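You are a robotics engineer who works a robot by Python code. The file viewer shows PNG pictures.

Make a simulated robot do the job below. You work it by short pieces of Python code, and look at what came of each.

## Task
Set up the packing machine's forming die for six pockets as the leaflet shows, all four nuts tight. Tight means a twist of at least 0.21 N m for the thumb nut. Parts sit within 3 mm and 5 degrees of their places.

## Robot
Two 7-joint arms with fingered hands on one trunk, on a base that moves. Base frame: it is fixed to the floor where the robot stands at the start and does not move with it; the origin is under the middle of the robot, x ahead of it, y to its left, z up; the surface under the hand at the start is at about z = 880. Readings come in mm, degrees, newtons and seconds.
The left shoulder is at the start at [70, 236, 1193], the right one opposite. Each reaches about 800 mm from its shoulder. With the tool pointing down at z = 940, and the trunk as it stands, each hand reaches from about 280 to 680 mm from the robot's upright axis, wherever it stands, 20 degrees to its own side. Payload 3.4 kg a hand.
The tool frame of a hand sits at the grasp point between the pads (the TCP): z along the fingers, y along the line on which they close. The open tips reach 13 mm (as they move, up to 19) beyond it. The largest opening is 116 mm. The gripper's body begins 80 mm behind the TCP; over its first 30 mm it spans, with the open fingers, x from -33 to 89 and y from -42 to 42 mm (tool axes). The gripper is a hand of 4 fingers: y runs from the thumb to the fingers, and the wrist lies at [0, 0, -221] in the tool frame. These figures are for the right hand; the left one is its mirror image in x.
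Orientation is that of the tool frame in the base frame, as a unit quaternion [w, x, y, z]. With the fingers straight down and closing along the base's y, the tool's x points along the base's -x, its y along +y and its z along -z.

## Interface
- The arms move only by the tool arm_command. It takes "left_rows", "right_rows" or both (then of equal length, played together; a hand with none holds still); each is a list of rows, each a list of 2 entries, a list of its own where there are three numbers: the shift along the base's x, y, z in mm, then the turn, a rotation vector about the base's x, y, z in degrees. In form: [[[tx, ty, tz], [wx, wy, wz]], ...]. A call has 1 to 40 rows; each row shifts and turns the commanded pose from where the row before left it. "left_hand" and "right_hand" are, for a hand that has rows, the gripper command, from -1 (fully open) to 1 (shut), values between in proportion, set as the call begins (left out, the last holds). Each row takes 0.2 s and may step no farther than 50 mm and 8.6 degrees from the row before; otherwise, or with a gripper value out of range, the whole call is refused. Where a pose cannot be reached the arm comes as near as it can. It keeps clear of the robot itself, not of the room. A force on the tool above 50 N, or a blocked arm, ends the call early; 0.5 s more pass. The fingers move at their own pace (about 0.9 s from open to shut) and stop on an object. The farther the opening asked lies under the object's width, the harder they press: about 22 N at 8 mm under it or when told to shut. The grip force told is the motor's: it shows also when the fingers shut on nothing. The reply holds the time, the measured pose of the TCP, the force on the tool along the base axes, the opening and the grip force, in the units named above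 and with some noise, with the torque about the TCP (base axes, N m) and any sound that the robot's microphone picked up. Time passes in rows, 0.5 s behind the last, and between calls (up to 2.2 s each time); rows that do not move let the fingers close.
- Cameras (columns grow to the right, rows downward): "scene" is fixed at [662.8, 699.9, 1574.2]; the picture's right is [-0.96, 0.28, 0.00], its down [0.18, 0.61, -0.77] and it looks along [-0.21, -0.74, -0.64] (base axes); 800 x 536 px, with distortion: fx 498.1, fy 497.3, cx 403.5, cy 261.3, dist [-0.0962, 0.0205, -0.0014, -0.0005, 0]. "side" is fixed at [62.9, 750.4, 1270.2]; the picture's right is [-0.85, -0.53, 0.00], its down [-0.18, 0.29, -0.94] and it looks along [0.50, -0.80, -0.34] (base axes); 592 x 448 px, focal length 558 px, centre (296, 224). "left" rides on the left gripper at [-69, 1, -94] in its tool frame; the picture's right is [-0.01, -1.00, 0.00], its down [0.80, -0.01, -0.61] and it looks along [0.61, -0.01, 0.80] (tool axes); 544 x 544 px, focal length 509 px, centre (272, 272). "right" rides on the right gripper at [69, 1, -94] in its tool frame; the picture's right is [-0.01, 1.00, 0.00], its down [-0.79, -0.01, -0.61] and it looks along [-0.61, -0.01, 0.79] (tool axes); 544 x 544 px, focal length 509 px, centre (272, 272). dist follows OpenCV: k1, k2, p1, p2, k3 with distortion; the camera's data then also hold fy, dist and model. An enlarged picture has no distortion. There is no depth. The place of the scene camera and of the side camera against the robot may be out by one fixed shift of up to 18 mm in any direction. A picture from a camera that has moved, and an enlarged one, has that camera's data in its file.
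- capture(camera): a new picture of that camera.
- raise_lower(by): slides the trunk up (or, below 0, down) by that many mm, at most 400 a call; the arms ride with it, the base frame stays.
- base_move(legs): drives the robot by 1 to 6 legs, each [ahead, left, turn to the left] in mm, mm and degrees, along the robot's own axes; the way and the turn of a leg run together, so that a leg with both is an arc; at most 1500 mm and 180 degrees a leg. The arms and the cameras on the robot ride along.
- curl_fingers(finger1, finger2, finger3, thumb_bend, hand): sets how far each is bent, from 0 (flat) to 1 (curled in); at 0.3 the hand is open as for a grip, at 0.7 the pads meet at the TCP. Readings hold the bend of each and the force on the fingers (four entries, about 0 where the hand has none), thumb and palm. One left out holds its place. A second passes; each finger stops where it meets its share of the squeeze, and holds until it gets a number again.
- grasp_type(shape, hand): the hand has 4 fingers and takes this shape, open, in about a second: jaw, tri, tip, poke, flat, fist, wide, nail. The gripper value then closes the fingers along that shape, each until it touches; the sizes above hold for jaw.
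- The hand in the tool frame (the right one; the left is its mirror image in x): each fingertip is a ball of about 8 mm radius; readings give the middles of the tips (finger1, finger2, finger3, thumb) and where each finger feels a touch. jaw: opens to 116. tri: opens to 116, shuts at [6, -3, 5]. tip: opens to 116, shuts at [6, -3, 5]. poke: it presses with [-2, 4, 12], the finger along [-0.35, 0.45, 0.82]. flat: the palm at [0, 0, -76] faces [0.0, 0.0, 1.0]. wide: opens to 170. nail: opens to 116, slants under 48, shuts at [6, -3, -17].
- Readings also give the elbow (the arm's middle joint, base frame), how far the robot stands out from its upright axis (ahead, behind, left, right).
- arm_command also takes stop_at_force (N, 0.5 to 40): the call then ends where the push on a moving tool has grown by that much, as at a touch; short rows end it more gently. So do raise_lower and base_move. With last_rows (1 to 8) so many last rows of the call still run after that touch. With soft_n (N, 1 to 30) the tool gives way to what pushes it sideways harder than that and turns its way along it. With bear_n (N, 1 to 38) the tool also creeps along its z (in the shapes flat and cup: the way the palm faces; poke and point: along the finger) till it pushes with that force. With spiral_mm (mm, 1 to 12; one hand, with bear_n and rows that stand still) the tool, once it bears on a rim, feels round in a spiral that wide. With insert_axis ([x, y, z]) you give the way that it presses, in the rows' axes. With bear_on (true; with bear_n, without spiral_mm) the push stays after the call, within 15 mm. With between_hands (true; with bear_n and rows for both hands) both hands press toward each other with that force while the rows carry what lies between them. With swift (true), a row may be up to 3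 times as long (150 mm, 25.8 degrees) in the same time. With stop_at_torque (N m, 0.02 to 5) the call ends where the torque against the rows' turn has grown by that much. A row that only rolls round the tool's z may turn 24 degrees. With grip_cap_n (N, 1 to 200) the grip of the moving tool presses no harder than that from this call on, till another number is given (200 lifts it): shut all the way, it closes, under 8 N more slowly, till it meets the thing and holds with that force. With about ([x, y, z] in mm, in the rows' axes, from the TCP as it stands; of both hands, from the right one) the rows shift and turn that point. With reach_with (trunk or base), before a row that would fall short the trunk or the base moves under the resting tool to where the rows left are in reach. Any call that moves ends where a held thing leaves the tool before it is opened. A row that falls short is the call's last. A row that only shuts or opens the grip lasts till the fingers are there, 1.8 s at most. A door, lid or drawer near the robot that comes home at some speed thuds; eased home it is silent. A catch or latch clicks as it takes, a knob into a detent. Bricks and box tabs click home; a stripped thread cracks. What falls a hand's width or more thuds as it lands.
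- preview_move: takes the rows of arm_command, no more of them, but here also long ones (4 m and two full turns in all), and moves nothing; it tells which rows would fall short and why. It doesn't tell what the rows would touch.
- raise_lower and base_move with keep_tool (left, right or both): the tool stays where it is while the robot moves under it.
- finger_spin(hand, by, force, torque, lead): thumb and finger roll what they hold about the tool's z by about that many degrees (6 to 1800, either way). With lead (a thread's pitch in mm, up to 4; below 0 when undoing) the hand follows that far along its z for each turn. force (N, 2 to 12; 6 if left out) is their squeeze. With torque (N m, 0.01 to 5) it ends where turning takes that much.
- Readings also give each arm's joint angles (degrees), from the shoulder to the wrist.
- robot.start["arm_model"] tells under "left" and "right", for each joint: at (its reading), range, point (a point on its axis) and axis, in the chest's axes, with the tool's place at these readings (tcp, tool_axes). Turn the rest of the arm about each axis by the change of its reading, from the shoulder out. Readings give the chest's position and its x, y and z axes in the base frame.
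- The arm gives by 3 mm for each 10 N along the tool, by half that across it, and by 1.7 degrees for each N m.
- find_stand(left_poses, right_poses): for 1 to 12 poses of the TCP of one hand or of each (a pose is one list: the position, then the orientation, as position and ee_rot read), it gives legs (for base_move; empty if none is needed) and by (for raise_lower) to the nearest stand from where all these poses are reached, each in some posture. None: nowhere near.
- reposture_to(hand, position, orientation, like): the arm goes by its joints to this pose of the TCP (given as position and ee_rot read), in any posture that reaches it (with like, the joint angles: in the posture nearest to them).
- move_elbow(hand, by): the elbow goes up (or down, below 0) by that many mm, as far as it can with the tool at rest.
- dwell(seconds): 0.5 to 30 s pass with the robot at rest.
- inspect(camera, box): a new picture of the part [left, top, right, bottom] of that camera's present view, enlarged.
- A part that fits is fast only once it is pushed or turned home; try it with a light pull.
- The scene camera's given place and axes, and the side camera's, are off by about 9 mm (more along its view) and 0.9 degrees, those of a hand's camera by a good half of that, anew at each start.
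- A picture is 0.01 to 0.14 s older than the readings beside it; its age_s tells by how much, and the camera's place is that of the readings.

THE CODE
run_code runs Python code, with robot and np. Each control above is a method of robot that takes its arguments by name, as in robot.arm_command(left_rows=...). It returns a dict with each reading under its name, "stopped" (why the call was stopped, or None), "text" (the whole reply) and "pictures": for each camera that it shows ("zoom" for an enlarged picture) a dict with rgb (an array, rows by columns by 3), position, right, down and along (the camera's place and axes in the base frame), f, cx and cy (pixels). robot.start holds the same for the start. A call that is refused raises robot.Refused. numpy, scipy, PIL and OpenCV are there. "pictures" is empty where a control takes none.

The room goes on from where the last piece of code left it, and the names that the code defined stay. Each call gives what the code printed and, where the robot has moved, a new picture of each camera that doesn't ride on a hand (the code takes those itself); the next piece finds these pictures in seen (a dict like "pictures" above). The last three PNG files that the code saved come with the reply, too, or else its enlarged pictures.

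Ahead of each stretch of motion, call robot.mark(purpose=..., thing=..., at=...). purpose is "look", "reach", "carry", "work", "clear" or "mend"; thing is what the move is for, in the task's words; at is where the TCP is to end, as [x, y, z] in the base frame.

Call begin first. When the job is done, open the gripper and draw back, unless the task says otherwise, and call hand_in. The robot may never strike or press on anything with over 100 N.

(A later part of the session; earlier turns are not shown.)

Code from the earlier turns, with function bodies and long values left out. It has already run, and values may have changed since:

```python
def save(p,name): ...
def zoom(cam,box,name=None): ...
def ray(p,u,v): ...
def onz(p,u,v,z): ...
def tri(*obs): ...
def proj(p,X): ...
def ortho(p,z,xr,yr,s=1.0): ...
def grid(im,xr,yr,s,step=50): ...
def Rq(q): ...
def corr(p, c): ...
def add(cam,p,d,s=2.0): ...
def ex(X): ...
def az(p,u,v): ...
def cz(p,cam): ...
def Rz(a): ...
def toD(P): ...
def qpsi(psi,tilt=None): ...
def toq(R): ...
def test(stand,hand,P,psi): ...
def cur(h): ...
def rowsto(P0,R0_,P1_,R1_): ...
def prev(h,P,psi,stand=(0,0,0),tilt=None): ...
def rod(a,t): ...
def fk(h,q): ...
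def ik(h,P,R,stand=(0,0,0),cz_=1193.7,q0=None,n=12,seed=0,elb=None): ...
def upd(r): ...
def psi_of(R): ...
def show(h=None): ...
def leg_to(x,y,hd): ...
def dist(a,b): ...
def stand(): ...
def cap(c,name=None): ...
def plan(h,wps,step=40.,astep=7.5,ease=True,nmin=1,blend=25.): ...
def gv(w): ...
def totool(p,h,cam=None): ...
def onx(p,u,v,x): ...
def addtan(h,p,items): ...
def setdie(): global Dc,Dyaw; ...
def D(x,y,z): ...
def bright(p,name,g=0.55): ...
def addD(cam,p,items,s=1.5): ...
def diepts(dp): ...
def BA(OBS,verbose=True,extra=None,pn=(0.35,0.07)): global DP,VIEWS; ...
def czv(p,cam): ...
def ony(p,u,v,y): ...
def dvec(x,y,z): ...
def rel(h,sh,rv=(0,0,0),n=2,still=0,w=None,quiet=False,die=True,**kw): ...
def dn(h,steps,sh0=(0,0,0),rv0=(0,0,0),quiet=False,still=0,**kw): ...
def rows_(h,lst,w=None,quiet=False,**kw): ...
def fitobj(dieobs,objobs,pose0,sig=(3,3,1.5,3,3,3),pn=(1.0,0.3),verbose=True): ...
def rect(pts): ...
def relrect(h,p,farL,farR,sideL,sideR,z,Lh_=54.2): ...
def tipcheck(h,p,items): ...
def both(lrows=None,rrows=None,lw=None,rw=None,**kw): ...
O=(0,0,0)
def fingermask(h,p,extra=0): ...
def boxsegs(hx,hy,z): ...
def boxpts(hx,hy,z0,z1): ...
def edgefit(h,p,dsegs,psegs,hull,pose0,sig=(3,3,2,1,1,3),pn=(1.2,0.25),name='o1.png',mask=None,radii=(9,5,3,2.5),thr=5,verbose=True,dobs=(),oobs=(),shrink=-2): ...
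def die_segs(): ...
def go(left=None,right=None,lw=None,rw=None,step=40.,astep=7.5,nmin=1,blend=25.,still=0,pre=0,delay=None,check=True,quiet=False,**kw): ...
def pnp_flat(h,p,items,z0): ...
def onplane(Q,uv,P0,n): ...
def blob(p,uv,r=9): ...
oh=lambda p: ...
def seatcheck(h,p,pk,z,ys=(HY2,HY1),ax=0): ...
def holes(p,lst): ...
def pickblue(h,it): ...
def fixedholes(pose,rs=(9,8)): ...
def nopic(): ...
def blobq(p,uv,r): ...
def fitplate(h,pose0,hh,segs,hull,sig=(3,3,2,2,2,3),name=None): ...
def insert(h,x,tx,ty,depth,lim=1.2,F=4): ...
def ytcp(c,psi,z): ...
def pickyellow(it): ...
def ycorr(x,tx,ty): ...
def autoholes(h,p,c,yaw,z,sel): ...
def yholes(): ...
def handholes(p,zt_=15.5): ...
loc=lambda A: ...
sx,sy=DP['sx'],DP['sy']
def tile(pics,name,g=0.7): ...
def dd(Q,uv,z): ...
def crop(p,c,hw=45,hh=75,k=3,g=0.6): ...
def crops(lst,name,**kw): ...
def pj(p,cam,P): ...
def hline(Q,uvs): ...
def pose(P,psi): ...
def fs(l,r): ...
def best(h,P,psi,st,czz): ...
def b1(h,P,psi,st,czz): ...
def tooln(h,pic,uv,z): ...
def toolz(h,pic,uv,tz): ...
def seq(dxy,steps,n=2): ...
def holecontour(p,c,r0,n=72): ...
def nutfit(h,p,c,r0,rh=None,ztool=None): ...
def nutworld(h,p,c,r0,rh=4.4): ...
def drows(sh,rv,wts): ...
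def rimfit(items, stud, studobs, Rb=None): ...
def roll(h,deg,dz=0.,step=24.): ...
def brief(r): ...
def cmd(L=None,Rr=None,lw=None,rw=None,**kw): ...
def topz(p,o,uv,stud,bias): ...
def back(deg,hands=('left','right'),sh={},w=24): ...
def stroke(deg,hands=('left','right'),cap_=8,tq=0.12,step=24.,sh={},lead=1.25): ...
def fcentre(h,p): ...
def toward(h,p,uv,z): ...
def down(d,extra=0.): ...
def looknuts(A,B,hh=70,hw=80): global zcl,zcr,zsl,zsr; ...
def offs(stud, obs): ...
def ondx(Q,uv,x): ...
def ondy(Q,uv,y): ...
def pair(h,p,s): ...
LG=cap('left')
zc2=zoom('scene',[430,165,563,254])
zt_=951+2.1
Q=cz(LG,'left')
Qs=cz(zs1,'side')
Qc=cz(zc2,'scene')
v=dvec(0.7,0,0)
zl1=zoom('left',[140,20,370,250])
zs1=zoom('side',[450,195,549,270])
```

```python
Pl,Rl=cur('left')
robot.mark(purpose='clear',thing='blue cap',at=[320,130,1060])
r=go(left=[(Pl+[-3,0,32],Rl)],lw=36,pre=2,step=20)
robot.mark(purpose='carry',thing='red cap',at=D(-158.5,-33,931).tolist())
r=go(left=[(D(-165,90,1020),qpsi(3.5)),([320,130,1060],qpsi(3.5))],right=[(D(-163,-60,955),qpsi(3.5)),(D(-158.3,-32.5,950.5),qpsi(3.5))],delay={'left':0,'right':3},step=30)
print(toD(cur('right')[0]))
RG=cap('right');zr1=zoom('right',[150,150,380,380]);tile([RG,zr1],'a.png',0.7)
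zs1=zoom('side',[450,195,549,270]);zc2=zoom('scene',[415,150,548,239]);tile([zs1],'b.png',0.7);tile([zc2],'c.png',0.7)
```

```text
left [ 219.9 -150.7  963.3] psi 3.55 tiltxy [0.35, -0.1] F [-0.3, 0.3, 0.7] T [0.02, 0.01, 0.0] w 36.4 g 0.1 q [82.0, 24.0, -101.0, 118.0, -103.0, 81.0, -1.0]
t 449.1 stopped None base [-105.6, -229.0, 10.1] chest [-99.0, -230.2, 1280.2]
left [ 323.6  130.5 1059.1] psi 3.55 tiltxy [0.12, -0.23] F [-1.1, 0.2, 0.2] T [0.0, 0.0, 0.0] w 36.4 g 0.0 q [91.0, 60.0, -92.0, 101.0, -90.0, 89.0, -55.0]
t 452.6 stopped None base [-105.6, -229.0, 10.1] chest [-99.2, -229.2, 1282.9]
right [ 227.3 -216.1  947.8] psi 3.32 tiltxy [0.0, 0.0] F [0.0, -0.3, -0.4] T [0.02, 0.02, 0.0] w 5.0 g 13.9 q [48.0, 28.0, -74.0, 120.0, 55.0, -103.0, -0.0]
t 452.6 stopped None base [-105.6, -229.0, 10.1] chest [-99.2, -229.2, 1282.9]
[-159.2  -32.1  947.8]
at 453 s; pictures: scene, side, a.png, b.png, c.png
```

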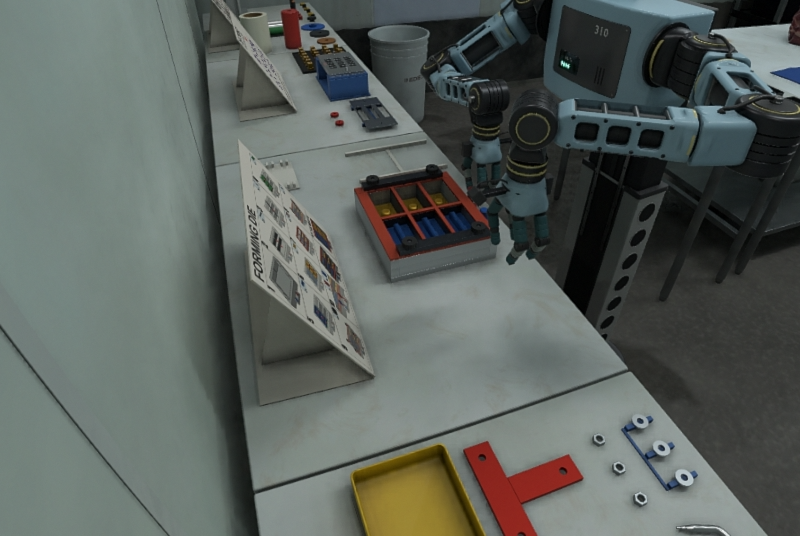

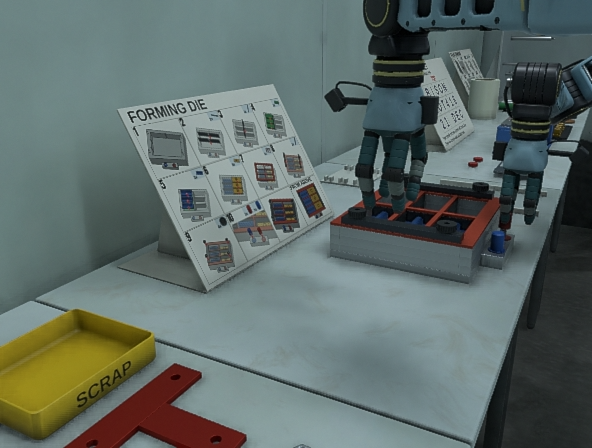

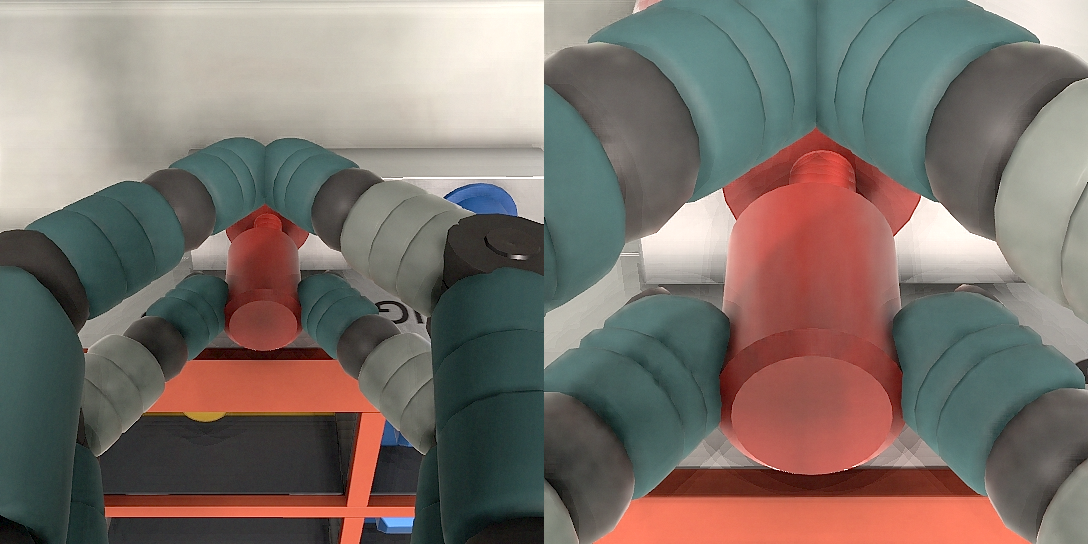

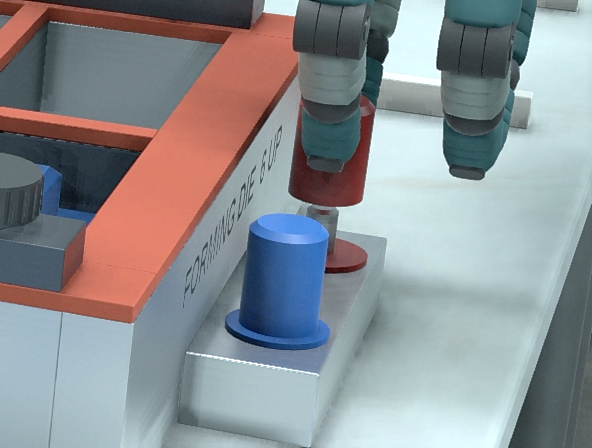

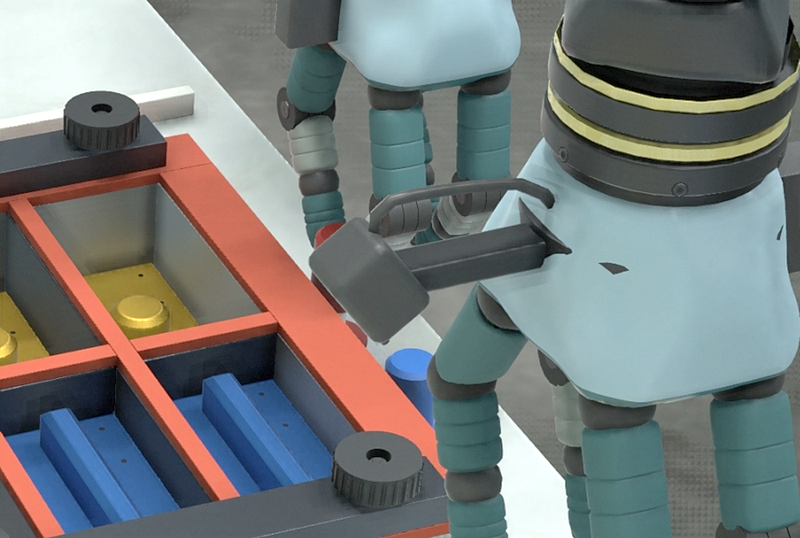

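```python
Q=cz(zr1,'right');zb_=922.3
print('cap top',dd(Q,(811.5-544,415),zb_+30.3),'bottom near',dd(Q,(812-544,183),zb_),'edges',dd(Q,(728-544,250),zb_),dd(Q,(895-544,250),zb_))
print('nipple base near',dd(Q,(823-544,150),904.3),'edges',dd(Q,(789-544,180),906),dd(Q,(856-544,180),906),'washer',dd(Q,(723-544,190),903.5),dd(Q,(921-544,190),903.5))
Qs=cz(zs1,'side');print('side cap bottom',ondy(Qs,(325.5,193),-33),'nip',ondy(Qs,(322,209),-33))
crops([(zs1,(322,205))],'b.png',hw=70,hh=60,k=5,g=0.6)
```

```text
cap top [-142.3, -34.4, 952.6] bottom near [-150.9, -34.6, 922.3] edges [-141.3, -45.2, 922.3] [-141.0, -24.6, 922.3]
nipple base near [-144.5, -33.6, 904.3] edges [-140.9, -38.2, 906.0] [-140.8, -29.2, 906.0] washer [-137.8, -47.4, 903.5] [-137.5, -20.3, 903.5]
side cap bottom [-139.8  -33.   922. ] nip [-139.4  -33.   916.9]
[(252, 145)]
at 453 s; pictures: b.png
```

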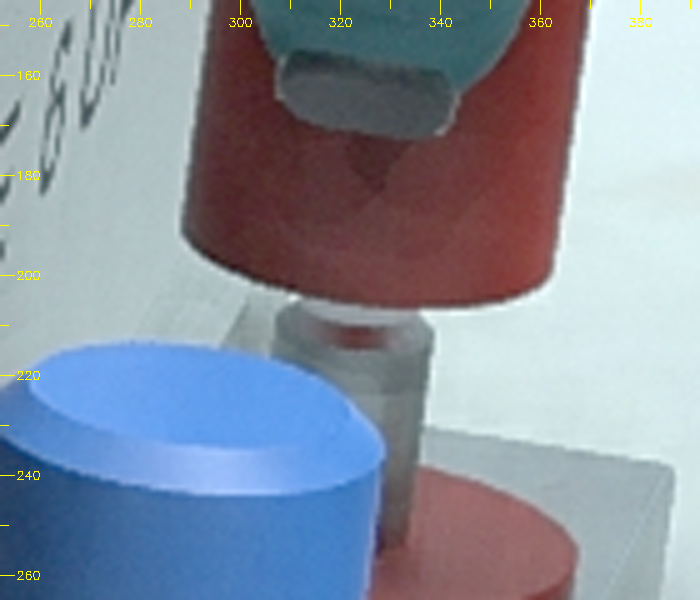

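```python
v=dvec(0.4,0.8,0)
r=cmd(None,[(v[0],v[1],-1.5),(0,0,-1.5),(0,0,-1.5),(0,0,-1.5),(0,0,-2),(0,0,-2.5),(0,0,-2.5),(0,0,-2),(0,0,-1.5),(0,0,-1.2),(0,0,-1)],stop_at_force=5)
if r['stopped'] is None:
    robot.mark(purpose='work',thing='red cap',at=D(-158.8,-31.5,929).tolist())
    r=cmd(None,[(0,0,-0.7)]*6+[O],stop_at_force=9)
zr1=zoom('right',[150,150,380,380]);zs1=zoom('side',[450,195,549,270]);tile([zr1,zs1],'a.png',0.7)
```

```text
left [-44.8, 308.4, 1059.3] psi 3.6 F [1.1, -0.9, -0.4] T [0.0, -0.01, -0.02] w 36.4 g 0.0 ff [0.0, 0.0, 0.1, 0.1, 0.1, 0.0] tipy [25.4, 25.7, -26.7, -25.6] q [91, 60, -92, 101, -90, 89, -55]
right [-158.2, -30.8, 931.0] psi 3.4 F [-1.6, 1.2, 1.5] T [0.01, 0.02, -0.01] w 5.0 g 14.1 ff [0.0, 13.4, 12.8, 0.0, 0.0, 0.1] tipy [5.4, 13.9, -16.1, -4.8] q [47, 28, -75, 119, 53, -100, -1]
t 455.0 None ["right joints allow a turn about the tool's z of: [190.0, -180.0]"]
left [-45.1, 308.4, 1059.4] psi 3.6 F [-0.5, -0.5, 0.4] T [-0.03, -0.03, 0.0] w 36.4 g 0.1 ff [0.1, 0.0, 0.0, 0.0, 0.0, 0.1] tipy [25.4, 25.7, -26.7, -25.6] q [91, 60, -92, 101, -90, 89, -55]
right [-158.8, -31.0, 931.1] psi 3.6 F [-3.4, 1.1, 3.2] T [0.0, -0.06, 0.01] w 5.2 g 13.4 ff [0.1, 15.0, 14.5, 0.1, 0.0, 0.0] tipy [5.4, 14.0, -16.1, -4.8] q [47, 28, -75, 119, 52, -100, -1]
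t 457.2 stopped in row 7 (right hand): the force on the tool changed by as much as was asked; the commanded pose now lies on the row's line, as far along as the tool got ["right joints allow a turn about the tool's z of: [190.0, -180.0]", 'heard: snap', "stopped in row 7 (right hand): the force on the tool changed by as much as was asked; the commanded pose now lies on the row's line, as far along as the tool got"]
at 457 s; pictures: scene, side, a.png
```

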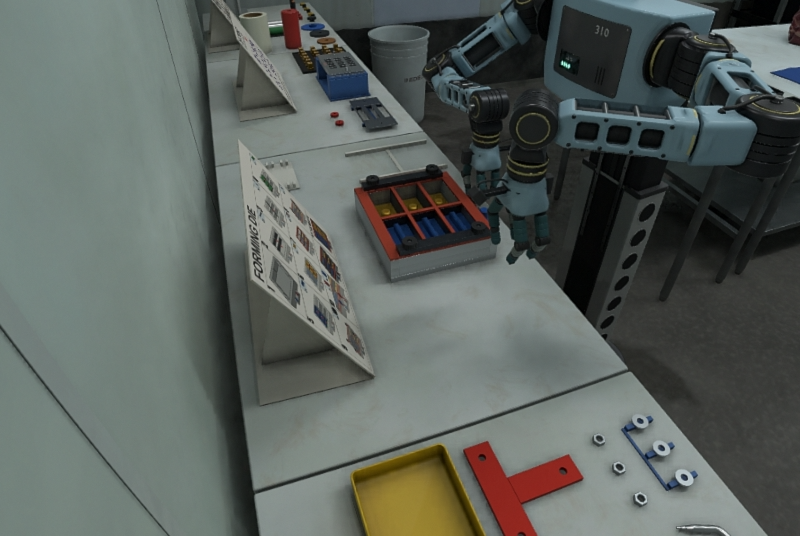

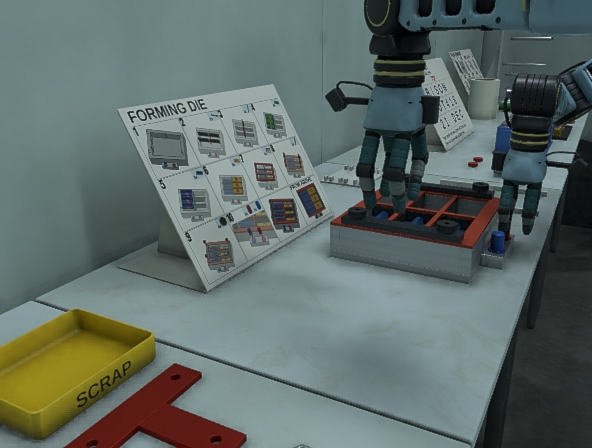

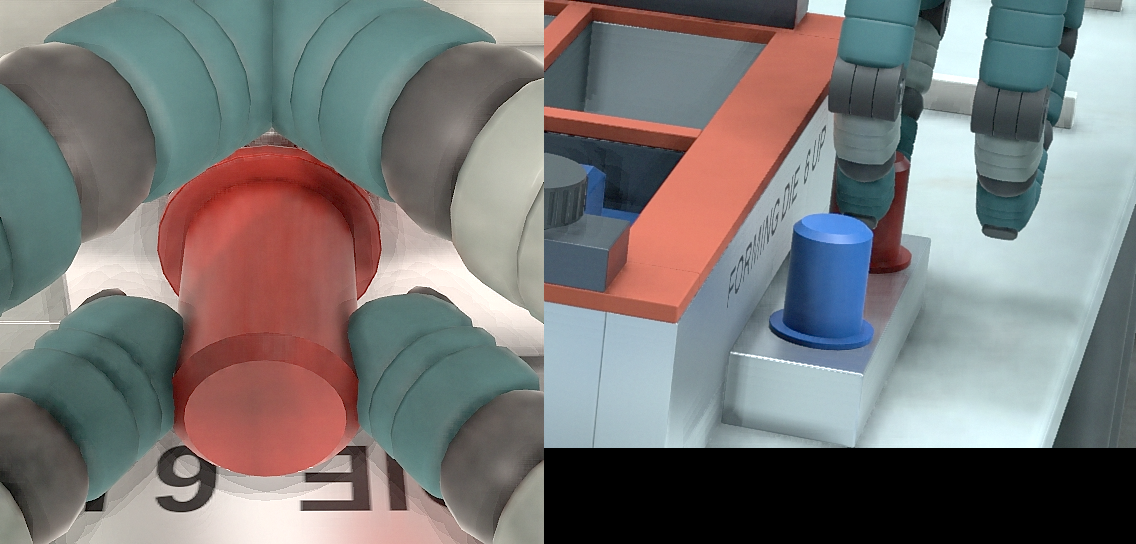

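```python
Pr,Rr=cur('right');Pl,Rl=cur('left')
robot.mark(purpose='clear',thing='red cap',at=[320,-440,1080])
r=go(right=[(Pr+[-4,0,45],Rr)],rw=36,pre=2,step=25)
r=go(right=[([225,-235,1040],qpsi(3.5)),([320,-440,1080],qpsi(3.5))],left=[(Pl+[0,15,20],Rl)],rw=116,lw=116,step=35)
zc2=zoom('scene',[340,150,530,290]);zs1=zoom('side',[320,160,530,300]);tile([zc2],'a.png',0.7);tile([zs1],'b.png',0.7)
zs2=zoom('side',[455,200,554,275]);tile([zs2],'c.png',0.7)
```

```text
right [ 224.9 -215.3  974.9] psi 3.44 tiltxy [0.68, 0.14] F [0.9, -0.6, 0.3] T [0.0, 0.02, -0.03] w 34.8 g 0.0 q [53.0, 28.0, -74.0, 123.0, 60.0, -104.0, 4.0]
t 459.8 stopped None base [-105.6, -229.0, 10.1] chest [-99.5, -229.2, 1282.2]
left [ 320.8  145.1 1079.3] psi 3.55 tiltxy [0.12, -0.23] F [-1.0, -0.7, 0.0] T [0.02, 0.03, -0.03] w 115.7 g 0.0 q [94.0, 61.0, -90.0, 100.0, -88.0, 93.0, -58.0]
t 462.8 stopped None base [-105.6, -229.0, 10.1] chest [-100.0, -230.1, 1273.5]
right [ 320.  -441.  1078.1] psi 3.44 tiltxy [-0.23, -0.01] F [0.4, 0.2, -0.4] T [-0.02, 0.02, 0.01] w 116.1 g 0.1 q [70.0, 76.0, -63.0, 127.0, 91.0, -99.0, -33.0]
t 462.8 stopped None base [-105.6, -229.0, 10.1] chest [-100.0, -230.1, 1273.5]
at 463 s; pictures: scene, side, a.png, b.png, c.png
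```

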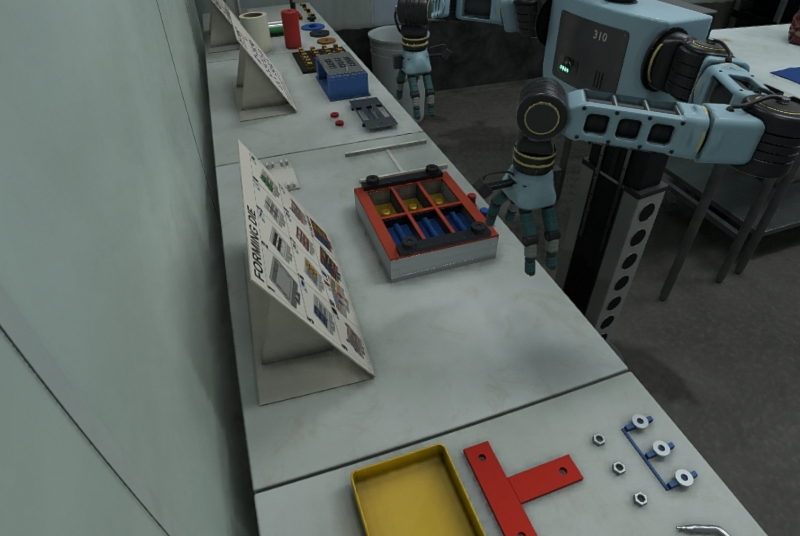

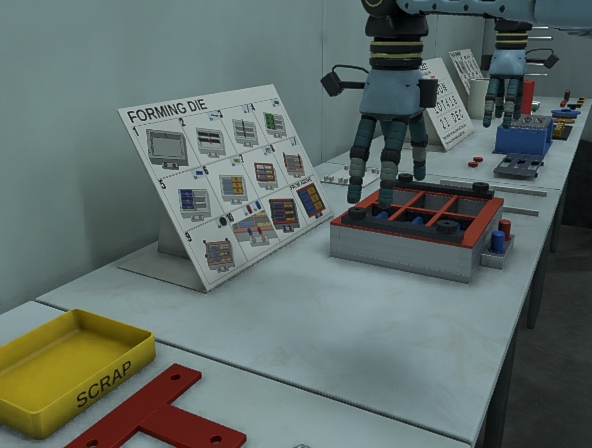

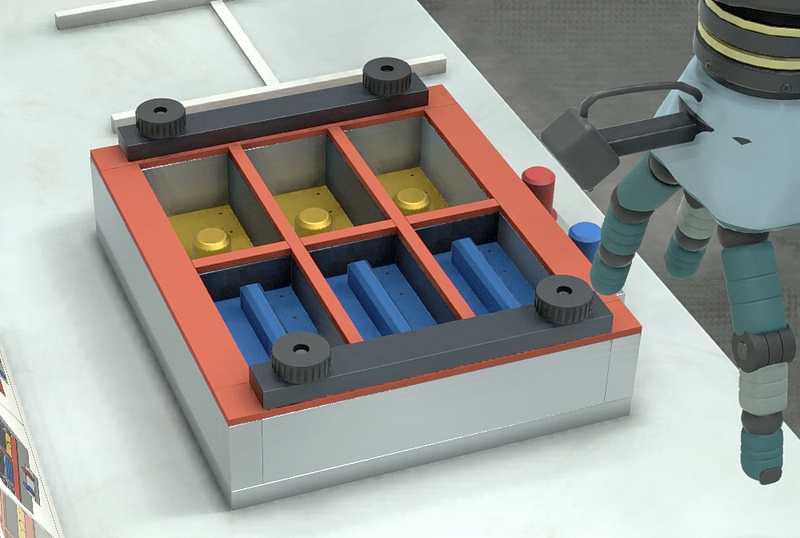

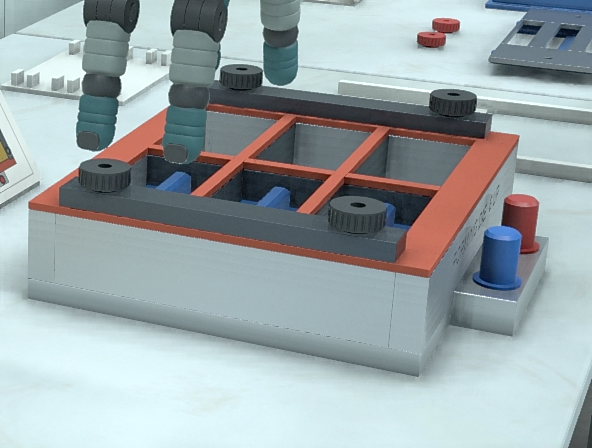

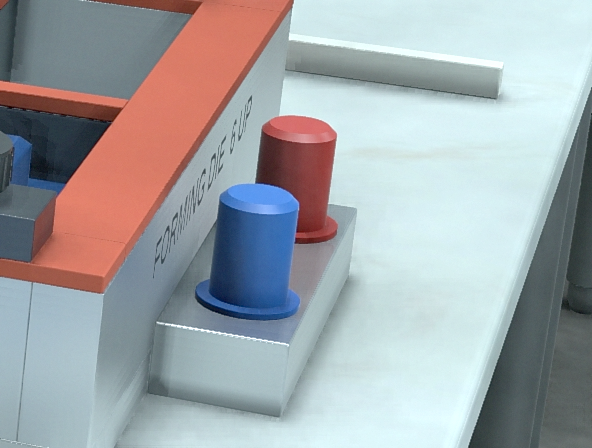

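```python
out=[]
for s in [(sx,sy),(-sx,sy),(sx,-sy),(-sx,-sy)]:
    P=D(s[0],s[1],962);c=pj(seen['side'],'side',P)
    z=zoom('side',[int(c[0])-49,int(c[1])-37,int(c[0])+50,int(c[1])+38]);out.append((z,pj(z,'side',P)))
crops(out,'a.png',hw=70,hh=50,k=2,g=0.5)
Qc=cz(zc2,'scene');Qs=cz(zs1,'side')
for nm,a,b in [('BL',(104,163.5),(301.5,348)),('FL',(357.5,203.5),(565,289)),('BR',(241.5,68),(160.5,108.5)),('FR',(453.5,93.5),(387,66)),('blue cap',(503,231.5),(586.5,231)),('red cap',(521.5,198.5),(538.5,174))]:
    t=tri((Qs,*a),(Qc,*b));print(nm,toD(t[0]).round(1),t[1])
zlf=zoom('side',[225,175,340,262]);tile([zlf],'b.png',0.8)
```

```text
[(223, 171), (225, 171), (224, 175), (223, 175)]
BL [ 75.4 129.1 971.8] [0.3, 0.3]
FL [-75.1 128.8 971.3] [0.1, 0.1]
BR [  74.6 -128.9  970.6] [0.2, 0.2]
FR [ -75.7 -129.3  970.3] [0.5, 0.5]
blue cap [-139.4   33.5  933.7] [0.4, 0.4]
red cap [-139.3  -32.7  933.8] [0.2, 0.2]
at 463 s; pictures: a.png, b.png
```

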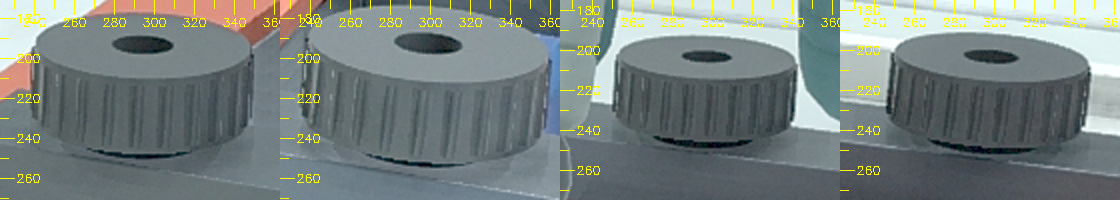

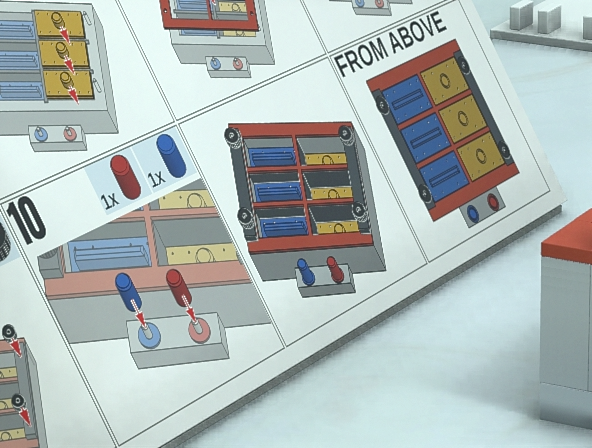

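Request:
hand_in()

```text
Handed in.
```

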